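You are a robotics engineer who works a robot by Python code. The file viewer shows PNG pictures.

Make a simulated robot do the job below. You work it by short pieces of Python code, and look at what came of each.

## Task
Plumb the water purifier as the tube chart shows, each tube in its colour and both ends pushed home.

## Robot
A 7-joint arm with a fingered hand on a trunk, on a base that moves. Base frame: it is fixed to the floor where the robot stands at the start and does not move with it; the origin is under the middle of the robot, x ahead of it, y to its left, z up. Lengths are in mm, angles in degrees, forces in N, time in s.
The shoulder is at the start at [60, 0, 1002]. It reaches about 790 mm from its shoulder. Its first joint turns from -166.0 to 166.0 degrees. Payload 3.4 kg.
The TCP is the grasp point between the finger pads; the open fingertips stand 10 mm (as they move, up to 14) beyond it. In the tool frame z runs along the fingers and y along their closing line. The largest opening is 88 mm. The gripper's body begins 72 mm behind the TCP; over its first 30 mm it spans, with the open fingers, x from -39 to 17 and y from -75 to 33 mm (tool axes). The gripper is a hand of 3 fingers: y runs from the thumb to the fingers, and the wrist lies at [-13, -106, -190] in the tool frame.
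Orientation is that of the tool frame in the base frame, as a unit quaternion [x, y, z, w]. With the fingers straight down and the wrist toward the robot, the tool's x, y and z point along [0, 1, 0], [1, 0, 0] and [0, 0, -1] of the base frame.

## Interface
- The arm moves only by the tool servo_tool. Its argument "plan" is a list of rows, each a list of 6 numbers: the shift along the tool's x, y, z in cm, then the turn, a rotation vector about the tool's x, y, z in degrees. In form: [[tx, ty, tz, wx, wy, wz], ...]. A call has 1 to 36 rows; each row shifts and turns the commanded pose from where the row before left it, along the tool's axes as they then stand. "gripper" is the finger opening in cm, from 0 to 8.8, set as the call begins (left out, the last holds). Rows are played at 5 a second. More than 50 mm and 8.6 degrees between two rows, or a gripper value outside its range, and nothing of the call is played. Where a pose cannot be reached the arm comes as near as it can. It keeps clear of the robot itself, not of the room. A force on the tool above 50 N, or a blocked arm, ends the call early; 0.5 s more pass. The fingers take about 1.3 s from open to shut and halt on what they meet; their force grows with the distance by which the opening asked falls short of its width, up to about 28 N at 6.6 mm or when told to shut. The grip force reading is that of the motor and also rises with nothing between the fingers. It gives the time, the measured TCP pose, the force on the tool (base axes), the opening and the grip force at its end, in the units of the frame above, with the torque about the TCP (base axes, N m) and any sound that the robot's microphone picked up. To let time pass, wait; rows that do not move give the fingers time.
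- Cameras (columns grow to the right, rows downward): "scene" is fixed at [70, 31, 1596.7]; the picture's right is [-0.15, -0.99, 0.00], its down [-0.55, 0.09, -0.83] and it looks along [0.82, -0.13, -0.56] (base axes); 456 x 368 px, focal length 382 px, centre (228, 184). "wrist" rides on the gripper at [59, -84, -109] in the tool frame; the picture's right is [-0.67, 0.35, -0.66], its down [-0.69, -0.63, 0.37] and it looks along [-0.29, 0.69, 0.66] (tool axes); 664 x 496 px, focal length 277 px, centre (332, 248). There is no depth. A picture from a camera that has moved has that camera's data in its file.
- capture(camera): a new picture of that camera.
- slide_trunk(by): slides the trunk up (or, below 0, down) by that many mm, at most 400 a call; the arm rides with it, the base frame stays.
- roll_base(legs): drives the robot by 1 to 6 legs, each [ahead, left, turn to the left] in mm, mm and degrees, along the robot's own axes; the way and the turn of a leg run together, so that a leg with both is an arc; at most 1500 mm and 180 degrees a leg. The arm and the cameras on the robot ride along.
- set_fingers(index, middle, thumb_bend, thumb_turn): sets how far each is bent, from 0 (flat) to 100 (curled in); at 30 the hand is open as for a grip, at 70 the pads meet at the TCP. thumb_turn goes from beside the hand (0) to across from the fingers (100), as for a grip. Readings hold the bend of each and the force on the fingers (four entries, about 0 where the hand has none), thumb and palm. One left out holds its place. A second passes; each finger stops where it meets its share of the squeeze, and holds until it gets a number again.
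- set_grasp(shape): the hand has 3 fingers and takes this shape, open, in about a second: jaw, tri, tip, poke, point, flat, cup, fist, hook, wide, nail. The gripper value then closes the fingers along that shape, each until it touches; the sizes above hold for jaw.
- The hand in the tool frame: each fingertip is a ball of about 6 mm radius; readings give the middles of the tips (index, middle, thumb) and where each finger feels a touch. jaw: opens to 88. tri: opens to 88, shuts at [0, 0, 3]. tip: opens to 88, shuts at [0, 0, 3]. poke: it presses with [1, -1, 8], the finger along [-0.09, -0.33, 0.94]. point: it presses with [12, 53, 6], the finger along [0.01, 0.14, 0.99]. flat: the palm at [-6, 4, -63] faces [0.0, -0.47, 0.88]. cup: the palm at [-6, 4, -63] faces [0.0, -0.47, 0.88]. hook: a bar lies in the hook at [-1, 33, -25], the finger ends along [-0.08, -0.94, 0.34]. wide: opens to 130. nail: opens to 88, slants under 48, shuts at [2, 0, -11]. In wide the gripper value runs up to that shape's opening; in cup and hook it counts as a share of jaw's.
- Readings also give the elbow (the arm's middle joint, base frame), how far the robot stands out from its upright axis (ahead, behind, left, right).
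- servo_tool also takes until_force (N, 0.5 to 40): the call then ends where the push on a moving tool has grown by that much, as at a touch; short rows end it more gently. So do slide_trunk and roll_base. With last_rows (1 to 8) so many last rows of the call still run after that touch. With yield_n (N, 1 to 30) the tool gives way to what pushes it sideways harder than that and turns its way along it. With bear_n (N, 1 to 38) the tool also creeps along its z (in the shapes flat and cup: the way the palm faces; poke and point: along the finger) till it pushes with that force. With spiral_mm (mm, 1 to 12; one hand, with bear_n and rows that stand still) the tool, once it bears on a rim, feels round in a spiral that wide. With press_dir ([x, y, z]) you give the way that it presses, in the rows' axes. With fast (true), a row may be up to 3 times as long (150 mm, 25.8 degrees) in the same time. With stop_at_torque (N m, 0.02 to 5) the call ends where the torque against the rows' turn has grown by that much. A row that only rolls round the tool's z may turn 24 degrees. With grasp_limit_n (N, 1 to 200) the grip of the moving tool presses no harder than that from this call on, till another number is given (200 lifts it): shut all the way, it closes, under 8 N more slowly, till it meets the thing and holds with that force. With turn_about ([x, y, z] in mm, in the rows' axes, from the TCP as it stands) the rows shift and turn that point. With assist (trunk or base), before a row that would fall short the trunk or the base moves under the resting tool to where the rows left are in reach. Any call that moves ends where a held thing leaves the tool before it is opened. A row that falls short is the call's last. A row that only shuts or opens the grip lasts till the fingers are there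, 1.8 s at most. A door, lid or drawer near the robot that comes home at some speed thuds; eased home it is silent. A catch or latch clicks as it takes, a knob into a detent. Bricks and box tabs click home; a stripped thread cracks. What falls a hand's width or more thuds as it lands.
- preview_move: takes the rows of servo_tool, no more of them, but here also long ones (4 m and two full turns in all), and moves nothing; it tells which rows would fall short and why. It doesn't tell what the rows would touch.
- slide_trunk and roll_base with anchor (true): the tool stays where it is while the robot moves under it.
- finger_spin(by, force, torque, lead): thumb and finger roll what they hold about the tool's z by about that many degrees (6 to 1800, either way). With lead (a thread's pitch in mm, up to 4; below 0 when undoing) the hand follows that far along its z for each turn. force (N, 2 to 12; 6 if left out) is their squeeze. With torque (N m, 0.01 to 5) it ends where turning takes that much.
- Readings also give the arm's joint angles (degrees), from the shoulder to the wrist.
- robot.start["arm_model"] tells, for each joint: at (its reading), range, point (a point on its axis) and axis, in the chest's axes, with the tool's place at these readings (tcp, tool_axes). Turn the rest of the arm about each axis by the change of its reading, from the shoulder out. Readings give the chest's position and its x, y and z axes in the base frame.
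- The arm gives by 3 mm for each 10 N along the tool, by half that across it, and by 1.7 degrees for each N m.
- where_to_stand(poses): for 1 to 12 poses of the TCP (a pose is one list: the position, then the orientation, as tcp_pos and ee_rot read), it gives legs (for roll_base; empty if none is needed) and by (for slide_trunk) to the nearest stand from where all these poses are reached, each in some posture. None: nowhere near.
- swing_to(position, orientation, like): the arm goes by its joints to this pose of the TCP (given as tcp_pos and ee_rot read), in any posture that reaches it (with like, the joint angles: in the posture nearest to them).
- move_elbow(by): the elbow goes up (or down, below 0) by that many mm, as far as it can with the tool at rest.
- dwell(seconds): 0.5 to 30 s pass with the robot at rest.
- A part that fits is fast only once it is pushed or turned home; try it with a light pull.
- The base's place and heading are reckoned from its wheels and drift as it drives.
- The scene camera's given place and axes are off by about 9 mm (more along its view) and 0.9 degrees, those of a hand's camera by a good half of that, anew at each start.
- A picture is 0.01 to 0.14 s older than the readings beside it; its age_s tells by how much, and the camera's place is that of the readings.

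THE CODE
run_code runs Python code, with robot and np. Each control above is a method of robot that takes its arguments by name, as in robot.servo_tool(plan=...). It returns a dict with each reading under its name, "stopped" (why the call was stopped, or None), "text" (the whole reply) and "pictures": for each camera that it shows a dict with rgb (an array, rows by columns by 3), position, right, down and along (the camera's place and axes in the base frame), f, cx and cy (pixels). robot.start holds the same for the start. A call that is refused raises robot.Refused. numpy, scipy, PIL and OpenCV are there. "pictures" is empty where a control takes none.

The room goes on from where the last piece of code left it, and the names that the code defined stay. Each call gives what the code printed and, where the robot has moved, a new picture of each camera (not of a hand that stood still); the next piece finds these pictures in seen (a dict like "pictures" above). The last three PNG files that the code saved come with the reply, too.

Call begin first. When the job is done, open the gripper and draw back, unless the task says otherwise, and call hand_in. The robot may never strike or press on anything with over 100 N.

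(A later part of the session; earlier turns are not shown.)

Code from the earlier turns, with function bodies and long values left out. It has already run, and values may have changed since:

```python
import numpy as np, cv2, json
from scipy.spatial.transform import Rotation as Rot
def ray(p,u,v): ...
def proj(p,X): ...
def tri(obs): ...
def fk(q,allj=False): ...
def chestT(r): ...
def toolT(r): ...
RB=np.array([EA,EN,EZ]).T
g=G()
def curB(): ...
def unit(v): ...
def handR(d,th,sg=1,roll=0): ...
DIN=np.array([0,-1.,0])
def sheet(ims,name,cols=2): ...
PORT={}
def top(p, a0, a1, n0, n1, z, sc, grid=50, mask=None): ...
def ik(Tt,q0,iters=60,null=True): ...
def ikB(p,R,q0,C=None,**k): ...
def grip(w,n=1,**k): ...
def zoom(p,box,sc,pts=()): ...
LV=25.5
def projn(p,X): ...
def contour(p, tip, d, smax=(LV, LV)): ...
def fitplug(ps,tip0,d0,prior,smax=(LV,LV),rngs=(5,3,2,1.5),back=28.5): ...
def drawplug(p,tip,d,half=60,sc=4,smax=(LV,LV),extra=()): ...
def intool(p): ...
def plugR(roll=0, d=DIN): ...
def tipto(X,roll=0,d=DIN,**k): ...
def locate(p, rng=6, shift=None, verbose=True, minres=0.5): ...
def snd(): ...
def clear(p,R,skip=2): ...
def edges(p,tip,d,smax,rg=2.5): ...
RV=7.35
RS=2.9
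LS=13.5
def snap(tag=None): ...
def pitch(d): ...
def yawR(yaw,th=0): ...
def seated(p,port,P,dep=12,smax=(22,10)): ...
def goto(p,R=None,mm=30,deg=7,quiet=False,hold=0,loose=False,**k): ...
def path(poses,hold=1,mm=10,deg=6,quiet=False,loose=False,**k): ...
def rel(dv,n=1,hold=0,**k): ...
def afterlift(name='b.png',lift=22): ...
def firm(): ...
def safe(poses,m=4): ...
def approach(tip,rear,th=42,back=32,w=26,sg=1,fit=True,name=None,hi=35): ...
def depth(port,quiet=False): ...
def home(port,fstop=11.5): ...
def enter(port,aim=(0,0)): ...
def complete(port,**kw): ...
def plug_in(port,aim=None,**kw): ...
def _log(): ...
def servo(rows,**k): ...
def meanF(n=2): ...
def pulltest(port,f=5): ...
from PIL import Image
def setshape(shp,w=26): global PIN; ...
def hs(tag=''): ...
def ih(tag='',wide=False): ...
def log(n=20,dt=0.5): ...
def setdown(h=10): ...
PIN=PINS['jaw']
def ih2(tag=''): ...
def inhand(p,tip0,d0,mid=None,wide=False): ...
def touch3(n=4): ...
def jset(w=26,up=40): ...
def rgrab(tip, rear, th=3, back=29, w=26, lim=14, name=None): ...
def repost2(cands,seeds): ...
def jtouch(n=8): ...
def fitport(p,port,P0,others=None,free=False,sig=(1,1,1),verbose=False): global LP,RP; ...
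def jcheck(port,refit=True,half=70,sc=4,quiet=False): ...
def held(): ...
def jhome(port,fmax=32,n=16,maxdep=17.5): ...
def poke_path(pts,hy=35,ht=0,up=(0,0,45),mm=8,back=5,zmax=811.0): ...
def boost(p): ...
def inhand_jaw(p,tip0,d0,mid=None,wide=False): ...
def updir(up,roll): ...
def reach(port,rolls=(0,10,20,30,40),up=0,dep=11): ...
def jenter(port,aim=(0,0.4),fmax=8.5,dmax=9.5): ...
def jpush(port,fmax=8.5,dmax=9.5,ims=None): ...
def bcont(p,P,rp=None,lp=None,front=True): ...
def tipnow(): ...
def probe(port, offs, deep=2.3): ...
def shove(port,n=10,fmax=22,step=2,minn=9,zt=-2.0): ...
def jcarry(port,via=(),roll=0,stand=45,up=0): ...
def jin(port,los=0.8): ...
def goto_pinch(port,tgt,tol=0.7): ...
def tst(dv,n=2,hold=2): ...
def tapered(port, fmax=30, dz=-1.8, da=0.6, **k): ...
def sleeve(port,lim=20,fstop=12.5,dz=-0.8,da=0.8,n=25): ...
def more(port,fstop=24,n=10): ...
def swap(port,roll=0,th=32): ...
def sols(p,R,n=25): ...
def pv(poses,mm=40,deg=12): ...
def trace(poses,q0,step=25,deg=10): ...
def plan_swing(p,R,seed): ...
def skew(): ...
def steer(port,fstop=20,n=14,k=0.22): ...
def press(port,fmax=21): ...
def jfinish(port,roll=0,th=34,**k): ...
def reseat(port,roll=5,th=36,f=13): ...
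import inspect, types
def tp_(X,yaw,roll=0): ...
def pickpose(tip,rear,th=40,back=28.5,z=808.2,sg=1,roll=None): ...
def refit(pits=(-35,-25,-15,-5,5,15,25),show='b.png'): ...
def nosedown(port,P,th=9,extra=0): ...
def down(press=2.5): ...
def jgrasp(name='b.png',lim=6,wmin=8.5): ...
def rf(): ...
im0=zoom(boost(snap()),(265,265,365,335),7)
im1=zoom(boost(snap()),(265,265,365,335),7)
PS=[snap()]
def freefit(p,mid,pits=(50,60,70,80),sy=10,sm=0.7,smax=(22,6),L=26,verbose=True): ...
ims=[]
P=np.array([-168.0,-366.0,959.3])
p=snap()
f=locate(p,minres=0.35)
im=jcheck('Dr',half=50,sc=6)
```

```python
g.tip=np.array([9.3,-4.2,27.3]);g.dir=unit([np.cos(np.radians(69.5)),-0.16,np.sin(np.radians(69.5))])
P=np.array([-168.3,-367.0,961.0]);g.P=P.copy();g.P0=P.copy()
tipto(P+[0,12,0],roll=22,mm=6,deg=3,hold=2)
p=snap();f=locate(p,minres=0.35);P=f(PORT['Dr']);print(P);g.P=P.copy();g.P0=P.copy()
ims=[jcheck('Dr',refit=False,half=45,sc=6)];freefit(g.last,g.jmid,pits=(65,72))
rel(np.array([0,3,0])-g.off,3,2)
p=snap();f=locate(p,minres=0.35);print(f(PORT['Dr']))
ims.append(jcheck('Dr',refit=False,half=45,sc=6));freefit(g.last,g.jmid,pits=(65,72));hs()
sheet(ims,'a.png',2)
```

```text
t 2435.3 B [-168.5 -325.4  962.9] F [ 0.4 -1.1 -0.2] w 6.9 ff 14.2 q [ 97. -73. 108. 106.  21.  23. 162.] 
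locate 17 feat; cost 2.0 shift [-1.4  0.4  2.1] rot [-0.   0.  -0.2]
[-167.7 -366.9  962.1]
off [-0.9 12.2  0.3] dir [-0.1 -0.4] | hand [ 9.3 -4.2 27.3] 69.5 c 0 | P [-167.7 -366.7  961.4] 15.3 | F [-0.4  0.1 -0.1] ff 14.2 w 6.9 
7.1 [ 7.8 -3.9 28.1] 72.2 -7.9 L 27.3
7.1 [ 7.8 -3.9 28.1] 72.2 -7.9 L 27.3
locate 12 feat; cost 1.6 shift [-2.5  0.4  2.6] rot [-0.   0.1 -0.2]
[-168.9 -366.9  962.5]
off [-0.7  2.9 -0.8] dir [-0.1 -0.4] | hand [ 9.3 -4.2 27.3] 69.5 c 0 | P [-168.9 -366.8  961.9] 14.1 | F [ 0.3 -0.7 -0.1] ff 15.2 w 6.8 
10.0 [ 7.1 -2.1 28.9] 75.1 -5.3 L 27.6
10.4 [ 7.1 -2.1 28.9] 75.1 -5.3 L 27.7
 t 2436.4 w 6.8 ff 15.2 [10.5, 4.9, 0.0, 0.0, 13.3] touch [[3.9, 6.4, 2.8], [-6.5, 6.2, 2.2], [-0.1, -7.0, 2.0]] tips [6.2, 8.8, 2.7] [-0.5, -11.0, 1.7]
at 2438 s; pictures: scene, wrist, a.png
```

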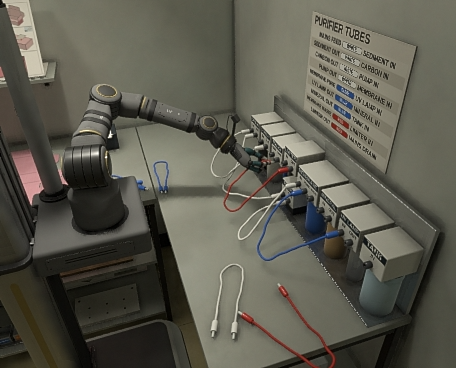

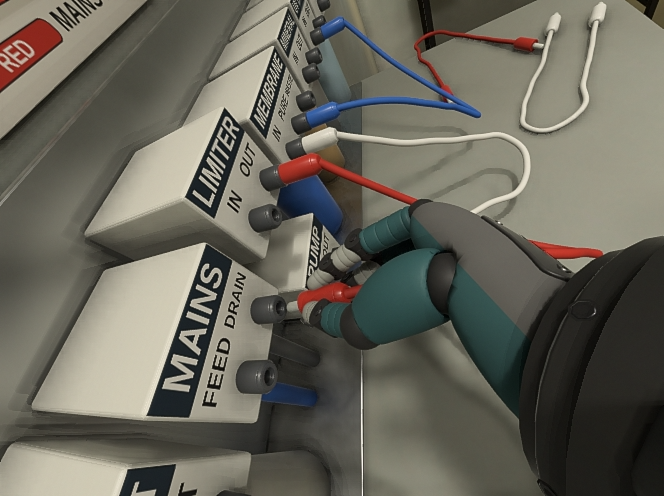

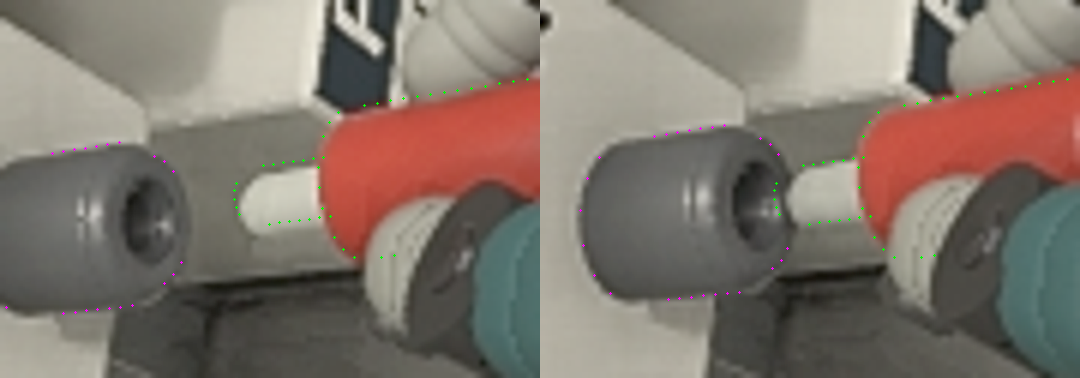

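```python
def tcheck(port,refit=True,half=45,sc=6):
    p=snap();f=locate(p,minres=0.35,verbose=False)
    if f: g.P=0.5*g.P+0.5*f(PORT[port])
    c=0
    if refit:
        pt=pitch(g.dir);c,t_,d_=freefit(p,g.jmid,pits=(pt-4,pt+4),L=(g.tip-g.jmid)@g.dir,verbose=False)
        if c<15: g.tip,g.dir=t_,d_
    t,R=p['tool'];tip=t+R@g.tip;F=np.array(g.r.get('mean force',g.r['force']))@RB;g.F=F;g.off=tip-g.P;g.c=c
    print('off',g.off,'dir',(R@g.dir*57.3)[[0,2]],'| hand',g.tip,pitch(g.dir),round(g.dir[1]*57.3,1),'c',round(c,1),'| F',F,'ff',g.r['finger_force'],'w',g.r['gripper_width'],snd() or '')
    cc=proj(p,tip-R@g.dir*4);box=(int(cc[0]-half),int(cc[1]-half*0.7),int(cc[0]+half),int(cc[1]+half*0.7));im=zoom(p,box,sc)
    im=np.clip(255*(im/255.)**0.7,0,255).astype(np.uint8).copy()
    for uv in (projn(p,contour(p,tip,R@g.dir,(20,4))[0])+0.5-box[:2])*sc-0.5: cv2.circle(im,(int(round(uv[0])),int(round(uv[1]))),1,(0,255,0),-1)
    ring=np.array([g.P+[3.6*np.cos(a),0,3.6*np.sin(a)] for a in np.linspace(0,6.28,13)[:-1]])
    for uv in (projn(p,ring)+0.5-box[:2])*sc-0.5: cv2.circle(im,(int(round(uv[0])),int(round(uv[1]))),1,(255,0,255),-1)
    return im
g.tip=np.array([7.3,-2.8,28.6]);g.dir=unit([np.cos(np.radians(74)),-0.11,np.sin(np.radians(74))])
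ims=[tcheck('Dr')]
R=plugR(22);goto(g.P+[0,3,0]-R@g.tip,R,hold=2,quiet=True);ims.append(tcheck('Dr'))
for n_ in (1.5,0,-1.5):
    rel((np.array([0,n_,0])-g.off)*[0.7,1,0.7],1,2);ims.append(tcheck('Dr',refit=n_>0))
    if g.F[1]>2.5: break
sheet(ims,'a.png',3)
```

```text
off [-1.1  2.7 -3.9] dir [-1.  -5.6] | hand [ 7.3 -2.8 28.6] 74.0 -6.3 c 16.2 | F [ 0.3 -0.7 -0.1] ff 15.2 w 6.8 
off [0.4 2.6 0. ] dir [ 0.1 -0. ] | hand [ 7.3 -2.8 28.6] 74.0 -6.3 c 28.6 | F [-0.2 -0.5 -0.2] ff 14.2 w 7.3 
off [-0.1  2.2 -0.4] dir [ 0.1 -0. ] | hand [ 7.3 -2.8 28.6] 74.0 -6.3 c 27.7 | F [ 0.  -0.4  0. ] ff 14.1 w 8.3 
off [ 0.6 -0.3 -1. ] dir [ 0.1 -0. ] | hand [ 7.3 -2.8 28.6] 74.0 -6.3 c 0 | F [-0.3 -0.2 -0.2] ff 9.2 w 6.3 
off [ 0.1 -0.5 -1.2] dir [ 0.1 -0. ] | hand [ 7.3 -2.8 28.6] 74.0 -6.3 c 0 | F [-0.7 -0.5 -0.3] ff 20.0 w 0.0
at 2449 s; pictures: scene, wrist, a.png
```

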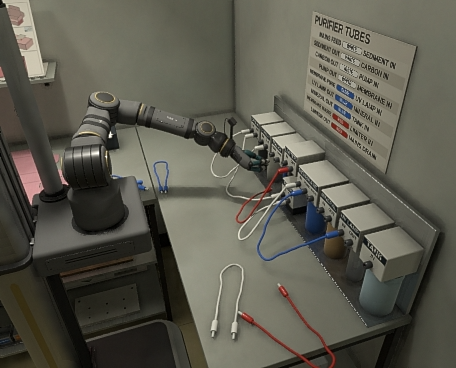

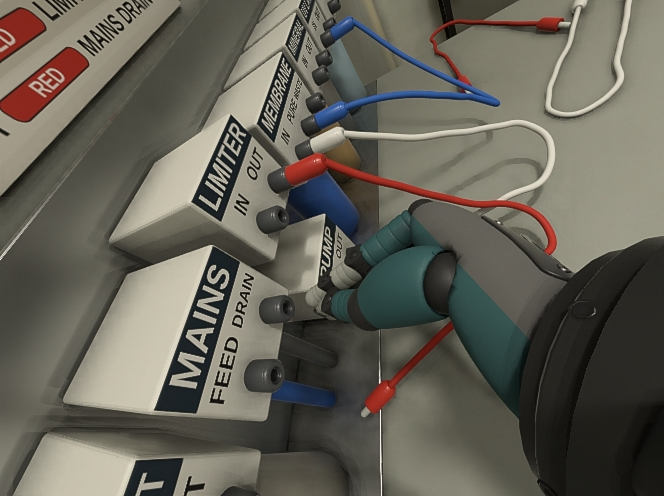

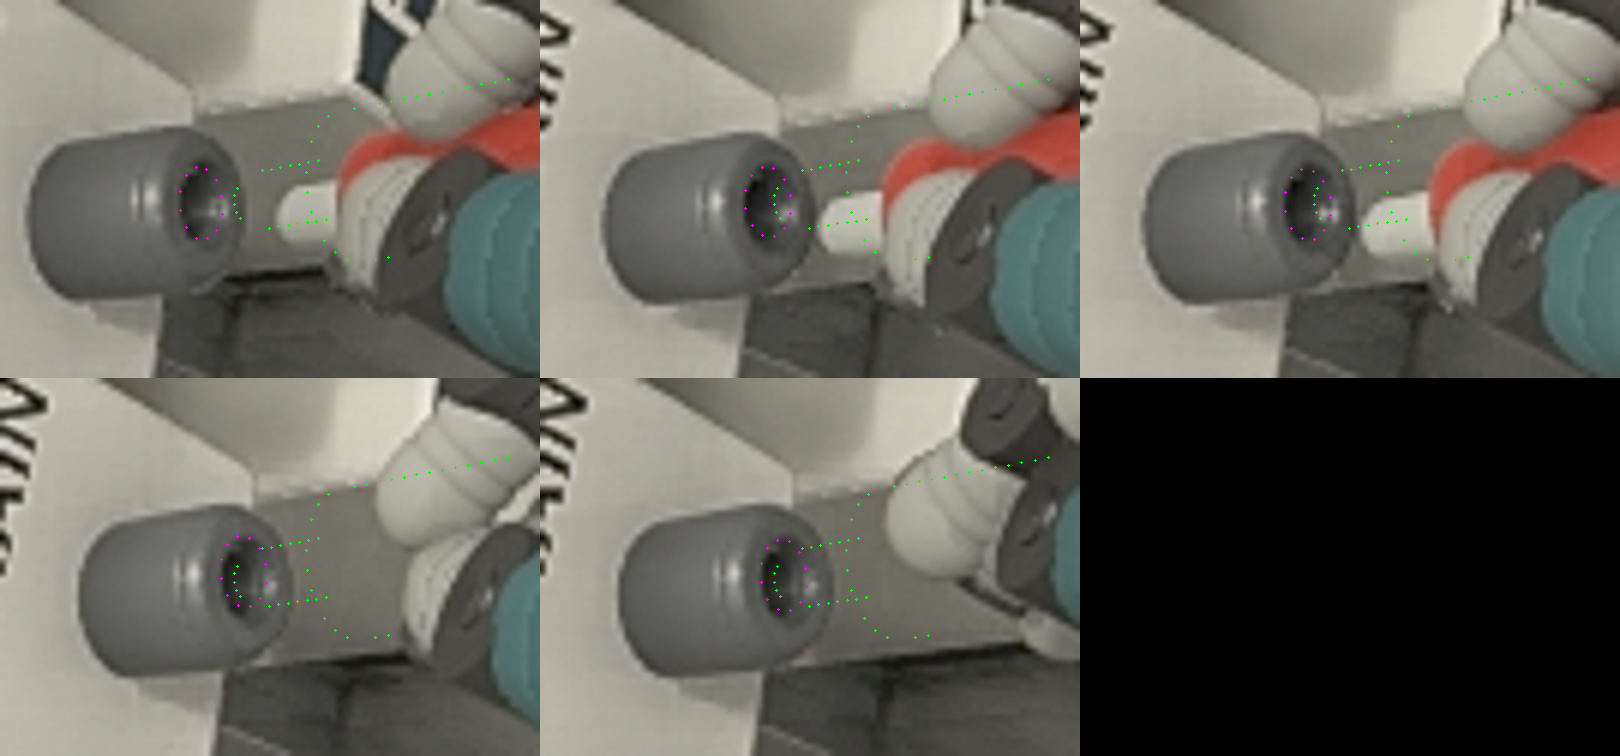

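```python
print(snd());g.falls.append('red at Dr again 14cm')
rel([0,45,0],3,0)
goto([-170,-265,940],yawR(15,35),mm=15,deg=6,quiet=True)
setshape('tip',20)
goto([-178,-255,925],yawR(35,25),hold=2);pA=snap()
goto([-150,-270,900],yawR(10,25),hold=2);pB=snap()
sheet([zoom(pA,(140,220,340,360),4),zoom(pB,(140,220,340,360),4)],'a.png',2)
```

```text
[]
t 2459.5 B [-174.3 -254.7  924. ] F [0.2 0.5 0.1] w 17.8 ff 0.1 q [105. -39. 120. 126. -13.   5. 107.] 
t 2460.9 B [-152.1 -270.6  900.5] F [ 0.5  0.  -0.7] w 17.8 ff 0.1 q [106. -54. 125. 106.  -3.  32. 127.]
at 2461 s; pictures: scene, wrist, a.png
```

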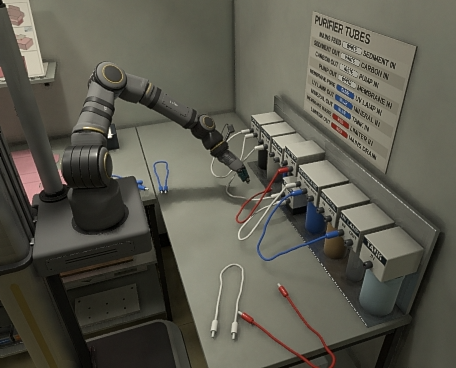

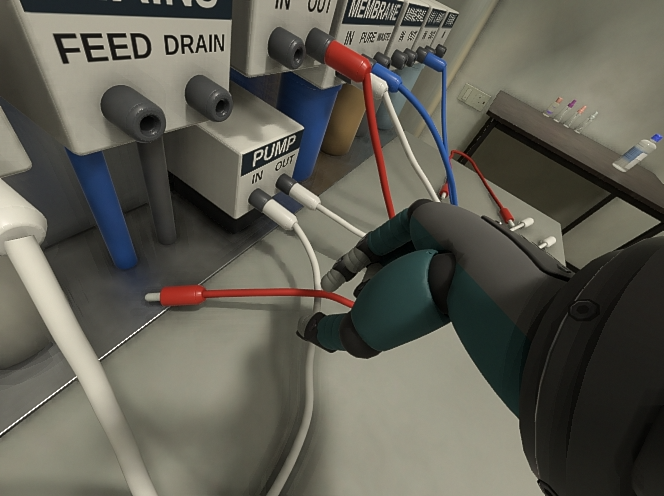

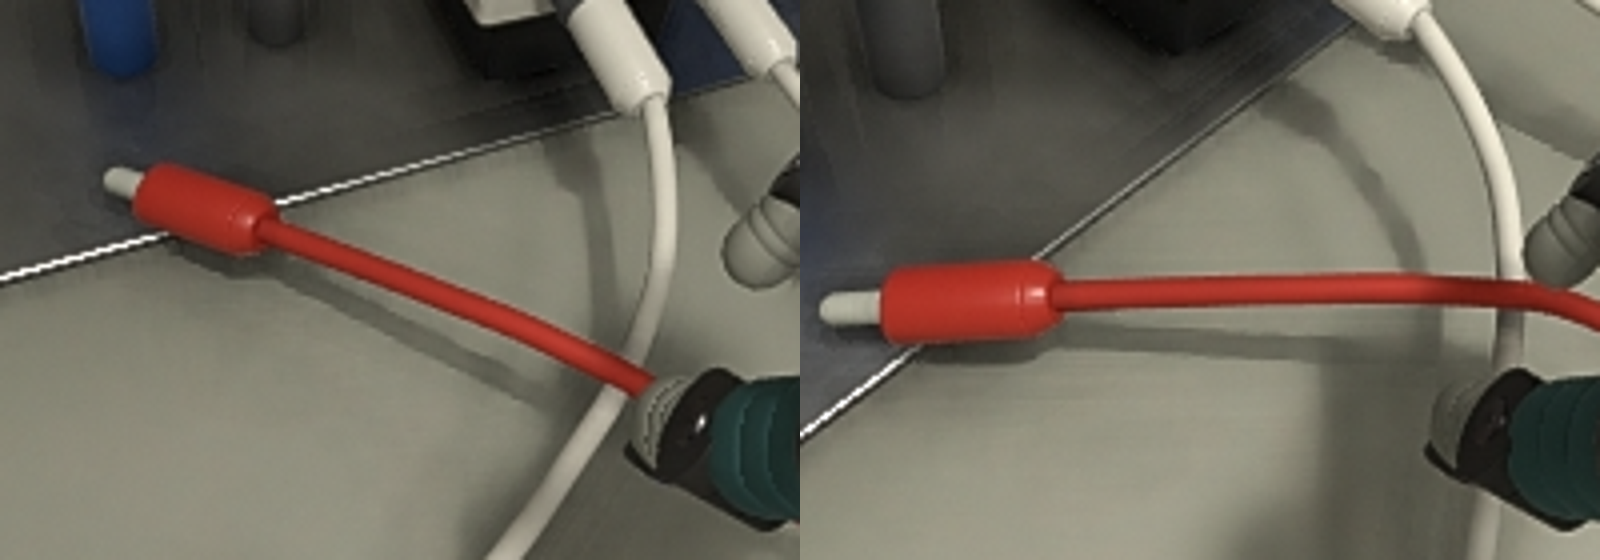

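```python
T0,_=tri([(pA,165.5,264.2),(pB,144.5,296.7)]);R0_,_=tri([(pA,206,276.5),(pB,203.5,293.5)]);print(T0,R0_,np.linalg.norm(T0-R0_))
tpw,dw,c=fitplug([pA,pB],T0,unit(T0-R0_),lambda t,d: np.zeros(1),smax=(24,24),rngs=(3,2,1.5));print(tpw,dw,c)
rearw=tpw-dw*43.5;yawp=np.degrees(np.arctan2(dw[0],-dw[1]));print(rearw,yawp,np.degrees(np.arcsin(dw[2])))
for back in (51,56,62):
    X=tpw-dw*back
    for th in (30,40,50):
        R=yawR(yawp,th);t=X-R@PIN;q,e,_=ikB(t,R,g.r['joint angles']);print(back,th,clear(t,R),round(e,1),q.round(0))
```

```text
[-113.4 -380.8  820.7] [-138.5 -350.3  830.2] 40.72323543839811
[-115.  -381.1  820.9] [ 0.5 -0.8 -0.3] 41.50353517895622
[-138.2 -346.7  833.9] 33.96428130435879 -17.45832156485603
Traceback (most recent call last):
  File "code280", line 7, in <module>
    R=yawR(yawp,th);t=X-R@PIN;q,e,_=ikB(t,R,g.r['joint angles']);print(back,th,clear(t,R),round(e,1),q.round(0))
                                    ~~~^^^^^^^^^^^^^^^^^^^^^^^^^
  File "code17", line 23, in ikB
    q,e,pts=ik(np.linalg.inv(C)@WT(p,R),q0,**k)
            ~~^^^^^^^^^^^^^^^^^^^^^^^^^^^^^^^^^
  File "code17", line 7, in ik
    T,pts,axs=fk(q,True)
              ~~^^^^^^^^
  File "code5", line 18, in fk
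    T=T@T0
      ~^~~
ValueError: matmul: Input operand 1 has a mismatch in its core dimension 0, with gufunc signature (n?,k),(k,m?)->(n?,m?) (size 3 is different from 4)
at 2461 s; pictures: none, as the robot has not moved
```

```python
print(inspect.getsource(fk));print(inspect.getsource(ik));print(robot.start['arm_model'])
import dis
used=set()
def gl(co):
    for i in dis.get_instructions(co):
        if i.opname in('LOAD_GLOBAL','LOAD_NAME'): used.add(i.argval)
    for c in co.co_consts:
        if hasattr(c,'co_code'): gl(c)
for k,v in list(globals().items()):
    if isinstance(v,types.FunctionType) and v.__globals__ is globals(): gl(v.__code__)
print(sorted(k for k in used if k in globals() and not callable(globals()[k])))
```

```text
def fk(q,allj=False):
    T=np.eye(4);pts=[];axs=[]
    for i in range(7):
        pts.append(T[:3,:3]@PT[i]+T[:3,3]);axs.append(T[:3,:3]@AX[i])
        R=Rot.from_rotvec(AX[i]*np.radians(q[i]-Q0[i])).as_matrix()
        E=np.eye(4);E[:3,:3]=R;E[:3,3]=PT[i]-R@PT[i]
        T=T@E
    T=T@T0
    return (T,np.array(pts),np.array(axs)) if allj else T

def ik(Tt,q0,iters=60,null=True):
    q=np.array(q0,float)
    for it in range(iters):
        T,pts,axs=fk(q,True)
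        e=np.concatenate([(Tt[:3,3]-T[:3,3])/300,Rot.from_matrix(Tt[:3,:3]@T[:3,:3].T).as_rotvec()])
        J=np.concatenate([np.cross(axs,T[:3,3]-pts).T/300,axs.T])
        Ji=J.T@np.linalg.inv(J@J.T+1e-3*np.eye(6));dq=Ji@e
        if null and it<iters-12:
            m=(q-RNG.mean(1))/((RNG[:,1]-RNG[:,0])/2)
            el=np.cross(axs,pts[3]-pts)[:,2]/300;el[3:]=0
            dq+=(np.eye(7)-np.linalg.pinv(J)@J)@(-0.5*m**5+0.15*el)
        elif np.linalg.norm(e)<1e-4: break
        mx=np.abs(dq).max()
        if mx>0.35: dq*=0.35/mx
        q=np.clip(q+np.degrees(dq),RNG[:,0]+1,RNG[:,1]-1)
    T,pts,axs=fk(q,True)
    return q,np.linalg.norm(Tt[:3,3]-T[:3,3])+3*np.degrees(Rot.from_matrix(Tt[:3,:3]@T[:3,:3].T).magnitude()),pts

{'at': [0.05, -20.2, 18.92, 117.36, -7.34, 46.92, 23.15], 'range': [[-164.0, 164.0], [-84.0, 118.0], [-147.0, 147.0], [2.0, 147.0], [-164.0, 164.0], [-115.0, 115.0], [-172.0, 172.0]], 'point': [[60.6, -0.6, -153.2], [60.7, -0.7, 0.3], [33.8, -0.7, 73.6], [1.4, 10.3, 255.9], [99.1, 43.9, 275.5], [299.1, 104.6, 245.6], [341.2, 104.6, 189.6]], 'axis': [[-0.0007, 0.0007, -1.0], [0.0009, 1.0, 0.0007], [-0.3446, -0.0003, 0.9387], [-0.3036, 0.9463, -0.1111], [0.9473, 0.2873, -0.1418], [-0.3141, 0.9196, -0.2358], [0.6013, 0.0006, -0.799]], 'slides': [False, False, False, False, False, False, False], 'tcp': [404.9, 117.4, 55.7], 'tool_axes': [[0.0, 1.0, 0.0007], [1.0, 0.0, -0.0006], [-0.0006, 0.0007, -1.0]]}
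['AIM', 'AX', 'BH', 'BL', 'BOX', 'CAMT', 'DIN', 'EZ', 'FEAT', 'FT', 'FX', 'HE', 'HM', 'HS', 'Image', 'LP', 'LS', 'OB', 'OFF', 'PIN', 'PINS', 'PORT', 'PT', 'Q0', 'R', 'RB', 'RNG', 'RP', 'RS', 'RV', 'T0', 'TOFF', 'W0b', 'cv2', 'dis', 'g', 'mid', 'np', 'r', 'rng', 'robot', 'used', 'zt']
at 2461 s; pictures: none, as the robot has not moved
```

```python
AM=robot.start['arm_model'];T0=np.eye(4);T0[:3,:3]=Rot.from_matrix(np.array(AM['tool_axes']).T).as_matrix();T0[:3,3]=AM['tcp']
Tm=chestT(g.r)@fk(np.array(g.r['joint angles']));print(Tm[:3,3]-toolT(g.r)[:3,3],np.degrees(Rot.from_matrix(Tm[:3,:3].T@toolT(g.r)[:3,:3]).magnitude()))
tpw=np.array([-113.8,-381.0,820.8]);rearw=np.array([-139.5,-349.0,830.8]);dw=unit(tpw-rearw);yawp=np.degrees(np.arctan2(dw[0],-dw[1]));print(yawp,np.degrees(np.arcsin(dw[2])))
for back in (50,56,62):
    X=tpw-dw*back
    for th in (30,40,50):
        R=yawR(yawp,th);t=X-R@PIN;q,e,_=ikB(t,R,g.r['joint angles']);print(back,th,clear(t,R),round(e,1),q.round(0))
```

```text
[ 1.  -1.1  1.9] 0.13654814996664733
38.76881835755165 -13.693289384897247
50 30 (7.5, 6, 29) 0.0 [125. -62. 136. 102.   6.  -4.  96.]
50 40 (3.8, 6, 29) 0.0 [122. -66. 134. 107.   4. -18. 109.]
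50 50 (1.0, 6, 29) 0.0 [121. -70. 135. 109.  13. -30. 111.]
56 30 (4.1, 6, 29) 0.0 [125. -62. 136. 104.   4.  -5.  98.]
56 40 (0.4, 6, 29) 0.0 [121. -66. 133. 108.   4. -18. 109.]
56 50 (-1.0, 6, 29) 0.0 [121. -70. 135. 111.  12. -31. 111.]
62 30 (1.2, 6, 29) 0.0 [124. -61. 136. 105.   2.  -6. 100.]
62 40 (-1.1, 6, 29) 0.0 [121. -65. 133. 110.   3. -19. 110.]
62 50 (-2.3, 4, 29) 0.0 [121. -69. 134. 112.  12. -32. 111.]
at 2461 s; pictures: none, as the robot has not moved
```

```python
X=tpw-dw*50;R=yawR(yawp,28);t=X-R@PIN
goto(t-R[:,2]*45,R,mm=15,quiet=True,gripper=2.0);goto(t-R[:,2]*18,R,mm=8,hold=2)
pC=snap()
tp3,d3,c=fitplug([pC,pB],tpw,dw,lambda t,d: np.zeros(1),smax=(22,20),rngs=(4,3,2,1.5));print(tp3,d3,c)
im=drawplug(pC,tp3,d3,half=90,sc=4,smax=(22,20));Image.fromarray(im).save('a.png')
```

```text
t 2464.1 B [-150.6 -336.   850. ] F [0.3 1.  0.4] w 17.8 ff 0.1 q [124. -58. 135. 104. -10.  -2. 109.] 
[-115.5 -384.4  813.9] [ 0.6 -0.8 -0.3] 36.95506908056192
at 2464 s; pictures: scene, wrist, a.png
```

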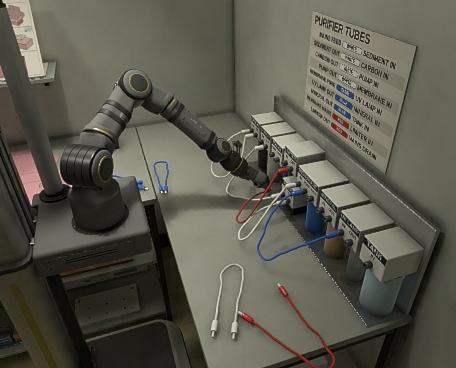

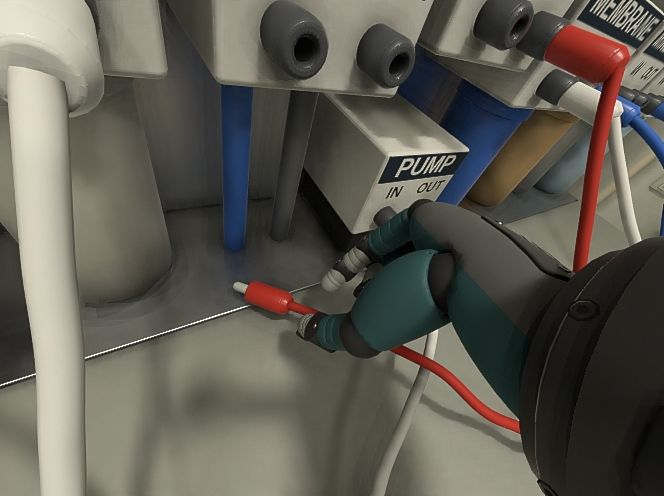

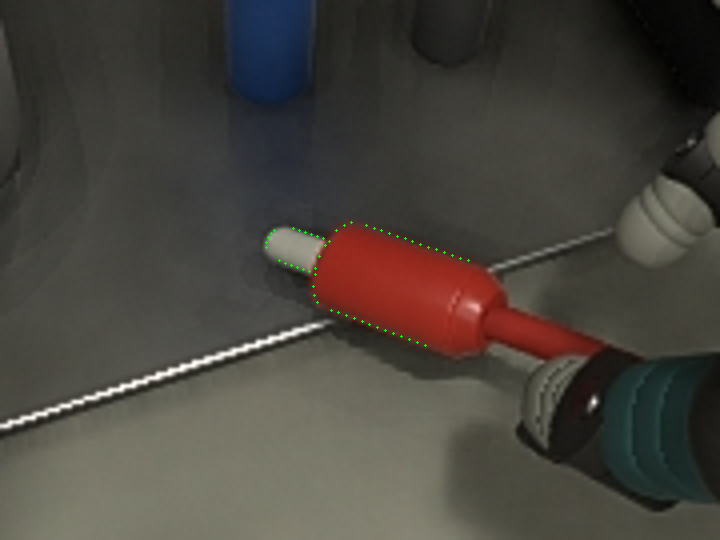

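```python
for nm,a,b,c_ in (('tip',(165.5,264.2),(144.5,296.7),(233.5,286.5)),('rear',(206,276.5),(203.5,293.5),(291,306))):
    print(nm,tri([(pA,*a),(pC,*c_)]),tri([(pB,*b),(pC,*c_)]))
goto(curB()[0]+[12,25,4],yawR(15,28),mm=10,hold=2);pD=snap()
sheet([zoom(pC,(200,250,360,350),5),zoom(pD,(180,250,340,350),5)],'a.png',2)
```

```text
tip (array([-112.4, -378.1,  822.4]), [0.0, 0.0]) (array([-115.1, -384.9,  813.6]), [1.5, 1.5])
rear (array([-137.5, -348. ,  832.1]), [0.2, 0.2]) (array([-223.2, -448.6,  606.2]), [0.9, 0.9])
t 2465.4 B [-137.6 -311.4  854.8] F [-0.2  0.2 -0.1] w 17.8 ff 0.1 q [113. -64. 129.  98.  -2.  24. 128.]
at 2465 s; pictures: scene, wrist, a.png
```

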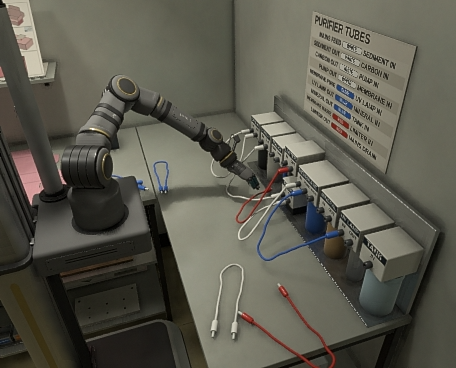

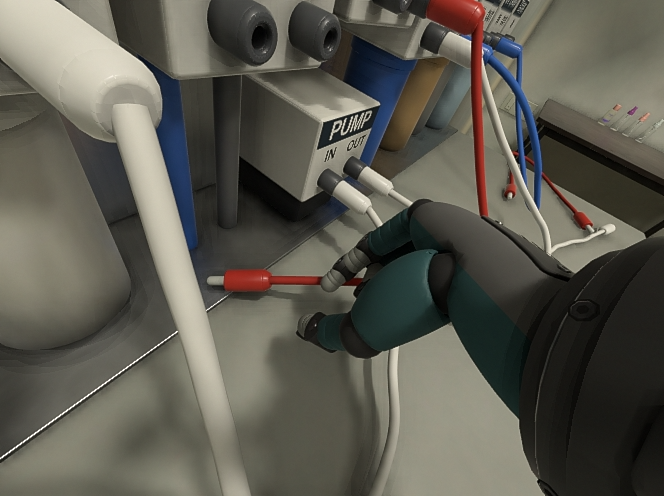

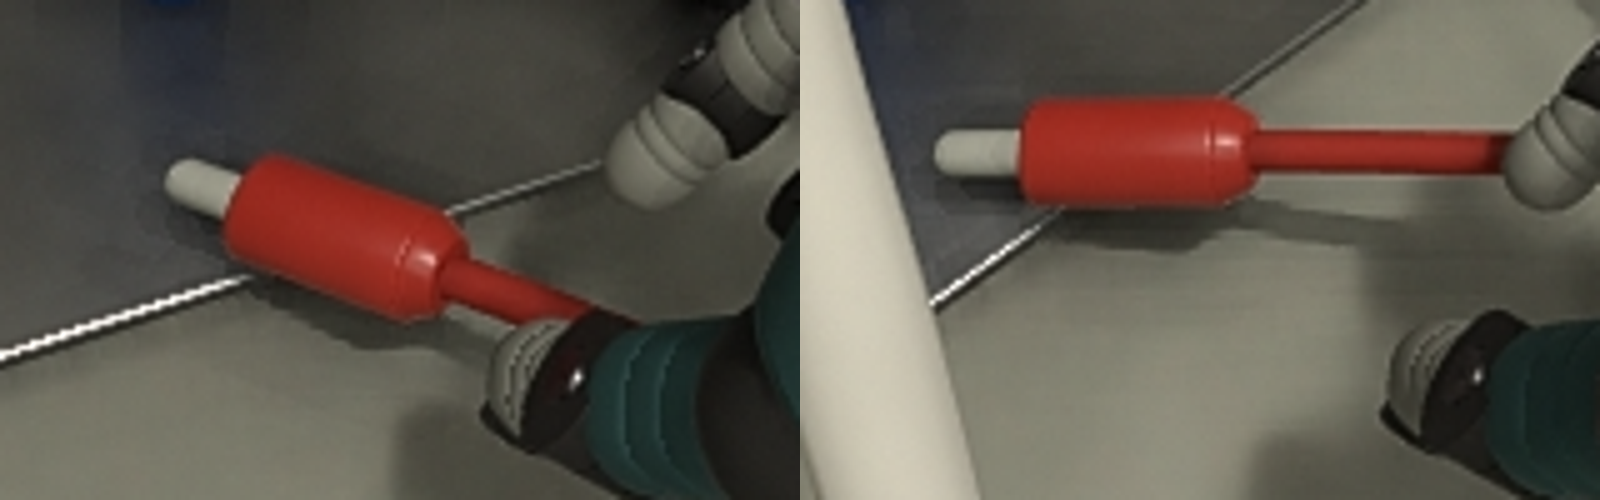

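```python
X=np.array([-143.5,-342.4,833.2]);R=yawR(39,28);t=X-R@PIN
goto(t-R[:,2]*18,R,mm=10,hold=0,quiet=True,gripper=2.0);goto(t,R,mm=5,hold=2)
im0=zoom(snap(),(230,240,390,350),5)
grip(0,3,grasp_limit_n=10);hs();im1=zoom(snap(),(230,240,390,350),5)
rel([-6,14,8],3,2);hs();im2=zoom(snap(),(230,240,390,350),5)
sheet([im0,im1,im2],'a.png',2)
```

```text
t 2468.0 B [-145.9 -341.7  835.3] F [-0.4 -0.  -0.6] w 17.8 ff 0.0 q [125. -62. 136. 101. -10.  -1. 111.] 
 t 2469.9 w 0.1 ff 9.8 [0.0, 0.1, 0.0, 0.1, 0.0] touch None tips [2.5, 1.1, 2.6] [-4.1, -1.1, 2.8] 
 t 2472.2 w 0.1 ff 10.1 [0.0, 0.0, 0.0, 0.0, 0.0] touch None tips [3.0, -1.1, 2.5] [-5.5, 1.8, 0.6]
at 2473 s; pictures: scene, wrist, a.png
```

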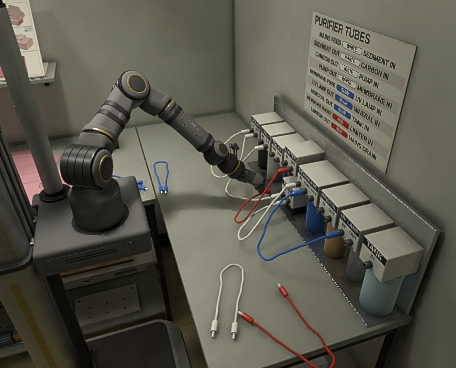

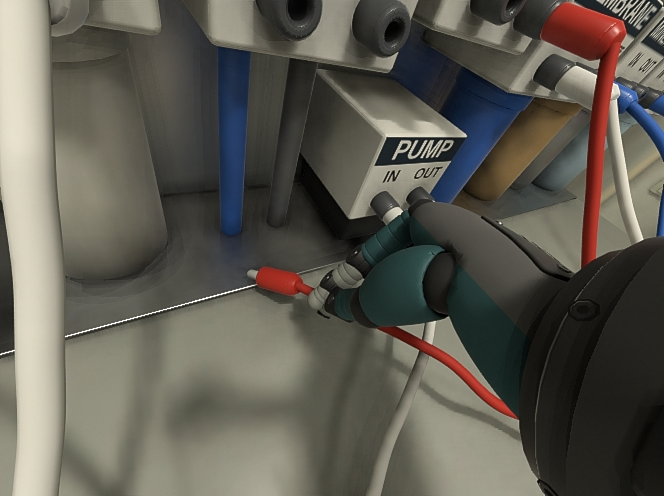

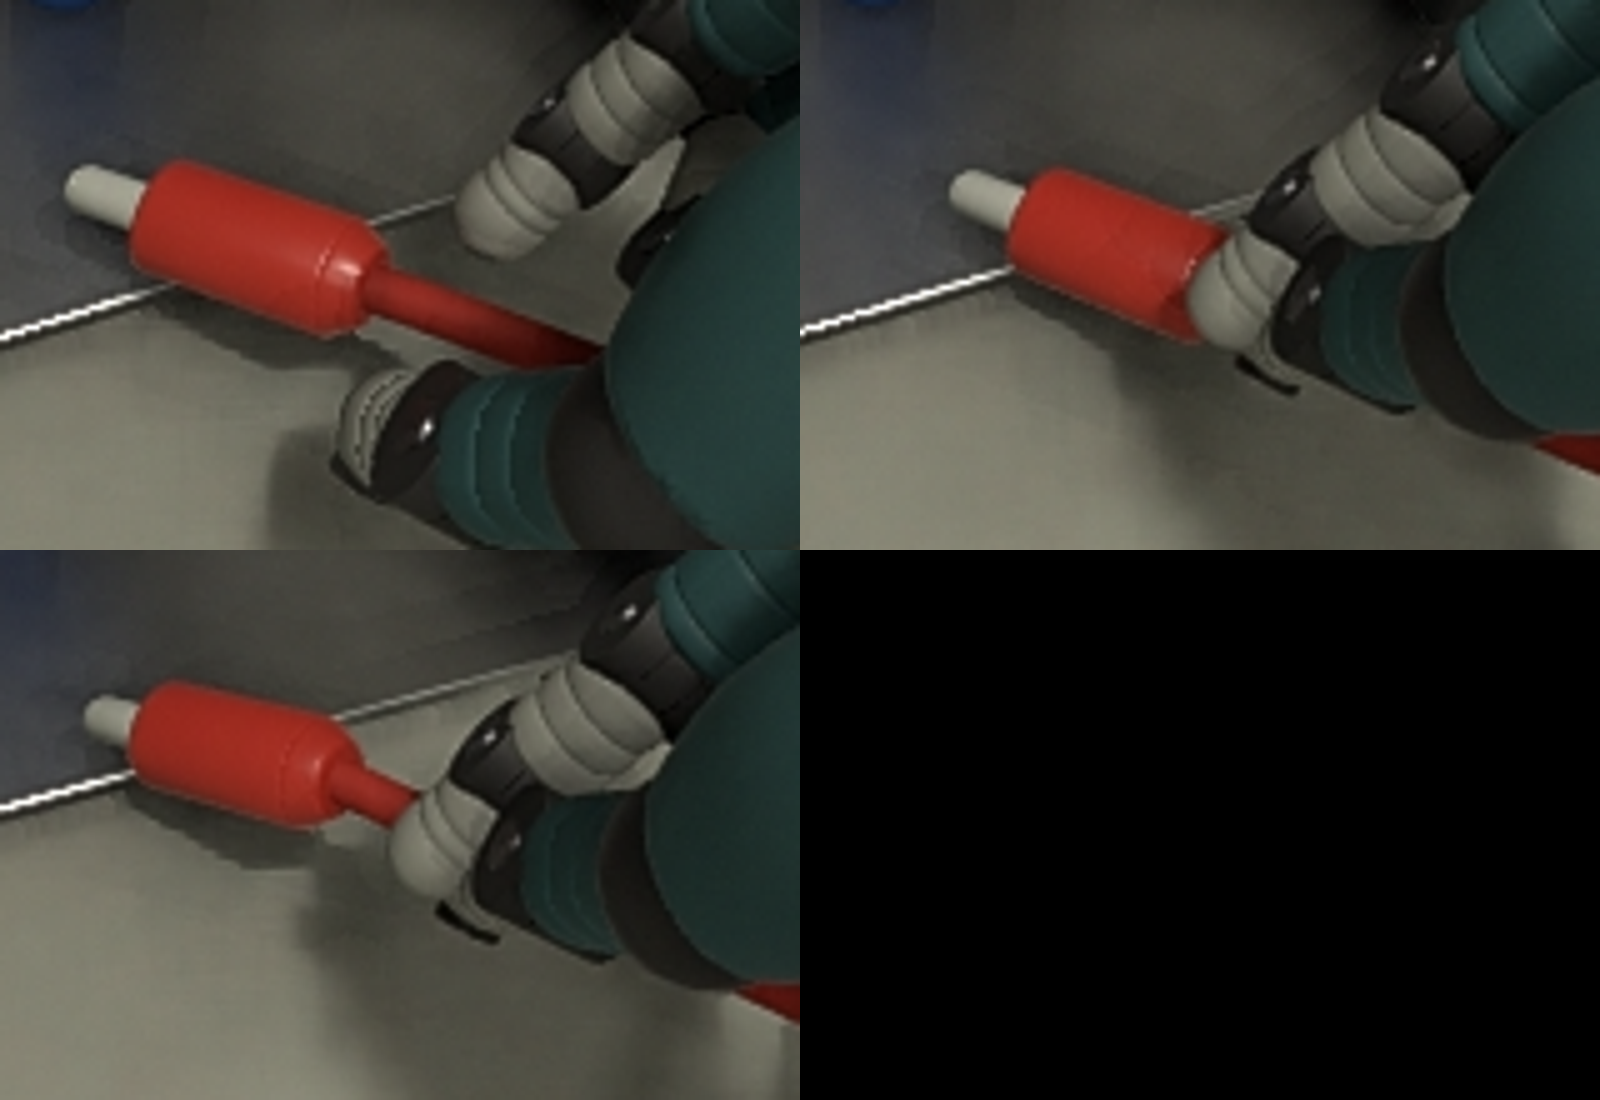

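```python
grip(21,2,grasp_limit_n=200)
goto(*pC['tool'],mm=8,hold=2);pE=snap()
goto([-185,-290,880],yawR(50,25),mm=12,hold=2);pF=snap()
sheet([zoom(pC,(200,250,360,350),5),zoom(pE,(200,250,360,350),5),zoom(pF,(180,200,340,300),5)],'a.png',2)
```

```text
t 2477.8 B [-149.2 -334.   850.3] F [-0.1  0.1  0.1] w 19.9 ff 0.0 q [124. -58. 135. 104. -11.  -1. 110.] 
t 2480.2 B [-185.4 -290.   879.4] F [ 0.2 -0.2 -0.1] w 19.9 ff 0.0 q [127. -44. 134. 120. -22. -13. 100.]
at 2480 s; pictures: scene, wrist, a.png
```

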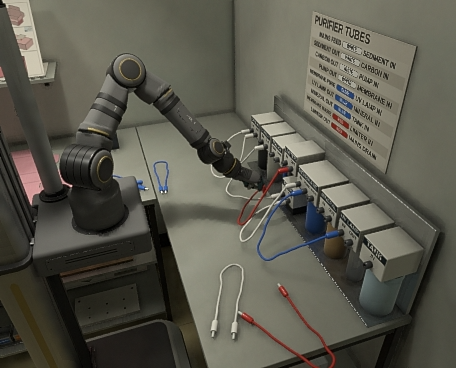

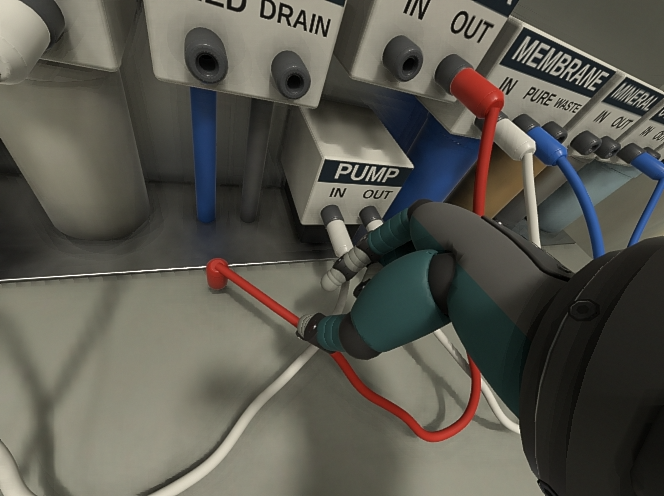

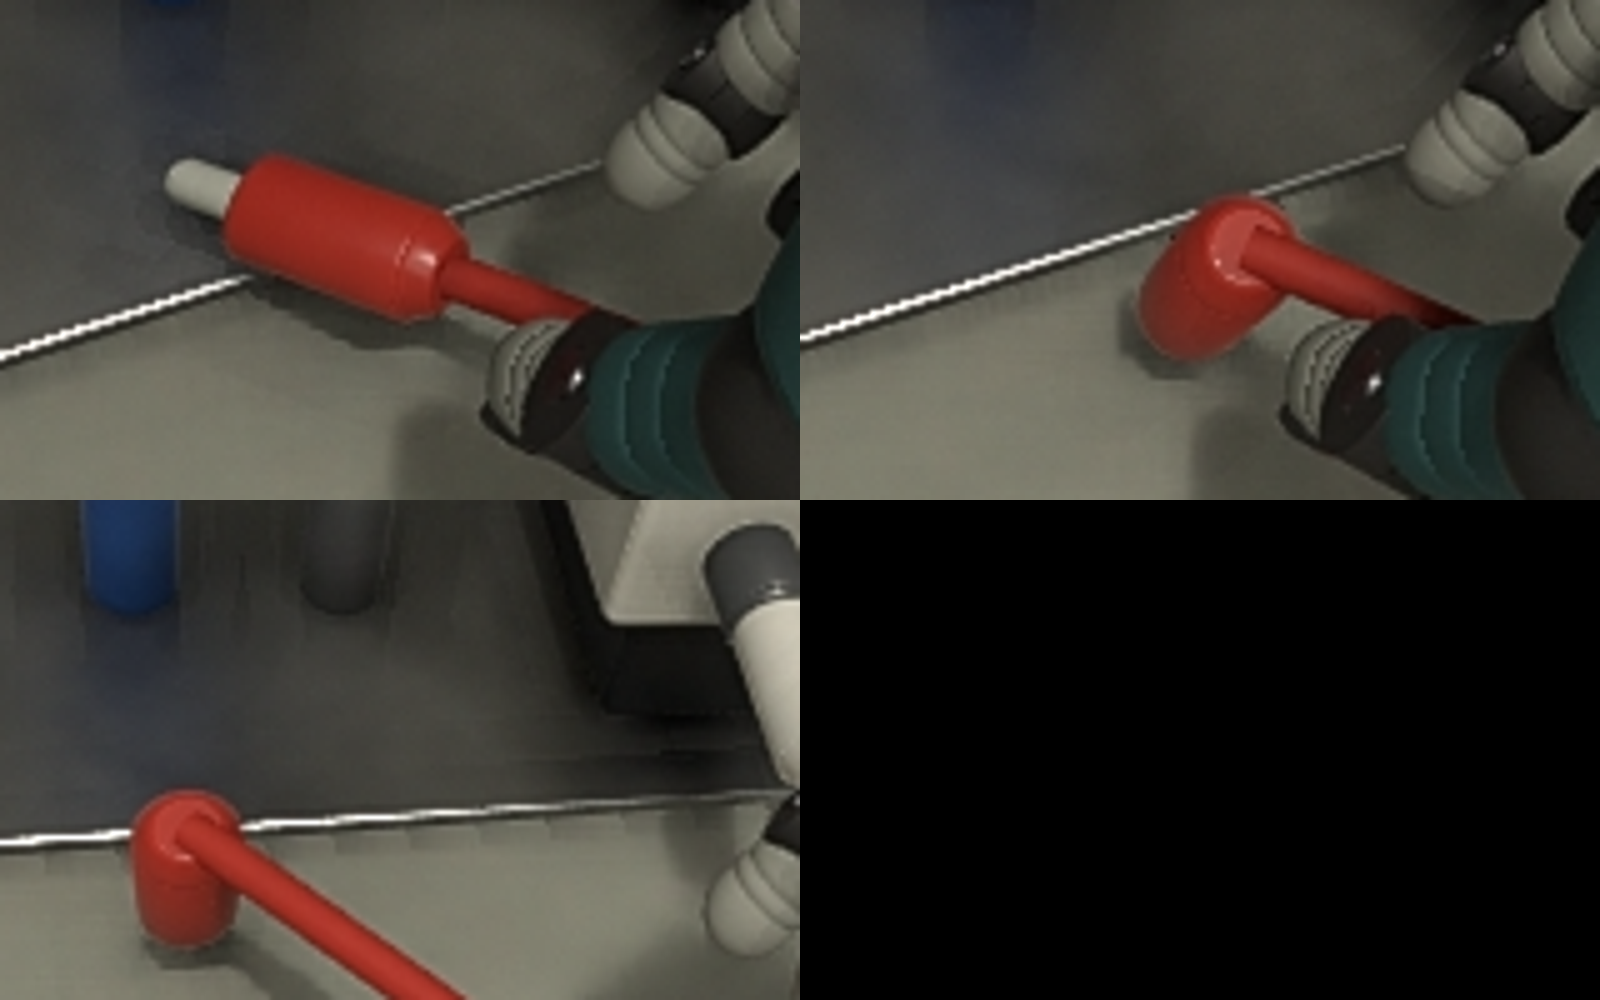

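```python
def line3(p1,a1,b1,p2,a2,b2):
    o1,d1=ray(p1,*a1);_,e1=ray(p1,*b1);o2,d2=ray(p2,*a2);_,e2=ray(p2,*b2)
    d=unit(np.cross(np.cross(d1,e1),np.cross(d2,e2)));return d*np.sign(d@(e1-d1))
Xr,er=tri([(pE,289.5,299.1),(pF,218,265.2)]);dh=line3(pE,(289.5,299.1),(327,314),pF,(218,265.2),(271,298.5));print(Xr,er,dh)
X=Xr+dh*38+[0,0,-2];yw=np.degrees(np.arctan2(-dh[0],dh[1]));R=yawR(yw,28);t=X-R@PIN;print(X,yw,clear(t,R))
goto(t-R[:,2]*30,R,mm=12,hold=0,quiet=True,gripper=2.0);goto(t,R,mm=5,hold=2)
im0=zoom(snap(),(220,240,380,350),5)
grip(0,3,grasp_limit_n=10);hs();im1=zoom(snap(),(220,240,380,350),5)
sheet([im0,im1],'a.png',2)
```

```text
[-133.4 -346.1  841.1] [0.3, 0.3] [-0.8  0.5 -0.3]
[-163.4 -326.2  826.7] 56.51343476592703 (-8.6, 6, 29)
t 2483.6 B [-165.1 -325.5  829.6] F [-0.6  0.6  0.5] w 19.9 ff 0.1 q [129. -61. 134. 109. -28. -24. 112.] 
 t 2485.7 w 0.0 ff 10.5 [0.1, 0.0, 0.0, 0.1, 0.0] touch None tips [1.0, 2.4, 2.4] [-1.5, -3.9, 2.2]
at 2487 s; pictures: scene, wrist, a.png
```

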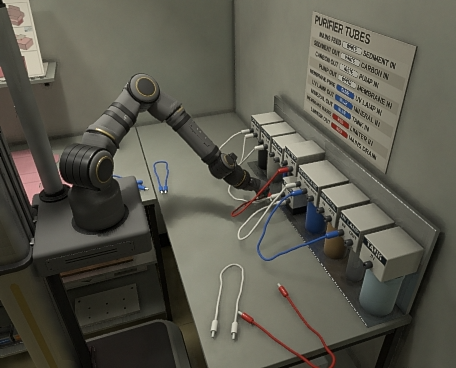

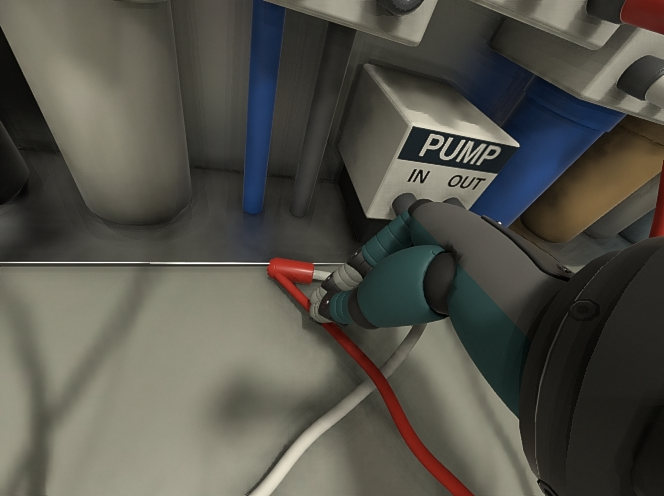

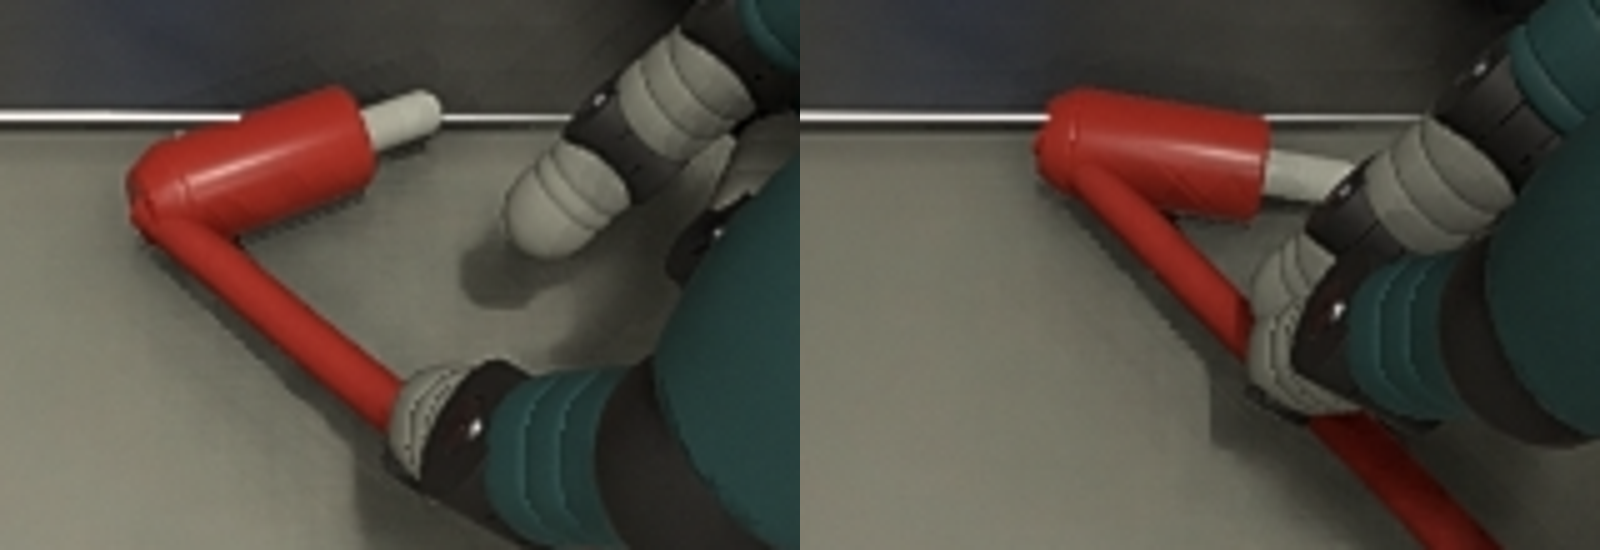

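```python
grip(20,2,grasp_limit_n=200)
p0,R0=curB();goto(p0+[5,25,25],R0,mm=10,quiet=True)
goto([-175,-285,880],yawR(35,25),mm=12,hold=2);pA=snap()
Image.fromarray(top(pA,-260,-80,-390,-210,804,4,10)).save('a.png')
f=locate(pA,minres=0.35);P=f(PORT['Pi']) if f else PORT['Pi'];seated(pA,'Pi',P,12)
```

```text
t 2494.0 B [-174.5 -284.8  881.6] F [ 0.2 -1.2 -0.4] w 17.5 ff 0.0 q [116. -49. 129. 117. -20.   1. 117.] 
locate 8 feat; cost 0.8 shift [-1.6  0.8  1.7] rot [-0.1 -0.1 -0.1]
seat [  0.  -12.1   0.1] [ -2.2 -57.2   1.4] 9.9
at 2494 s; pictures: scene, wrist, a.png
```

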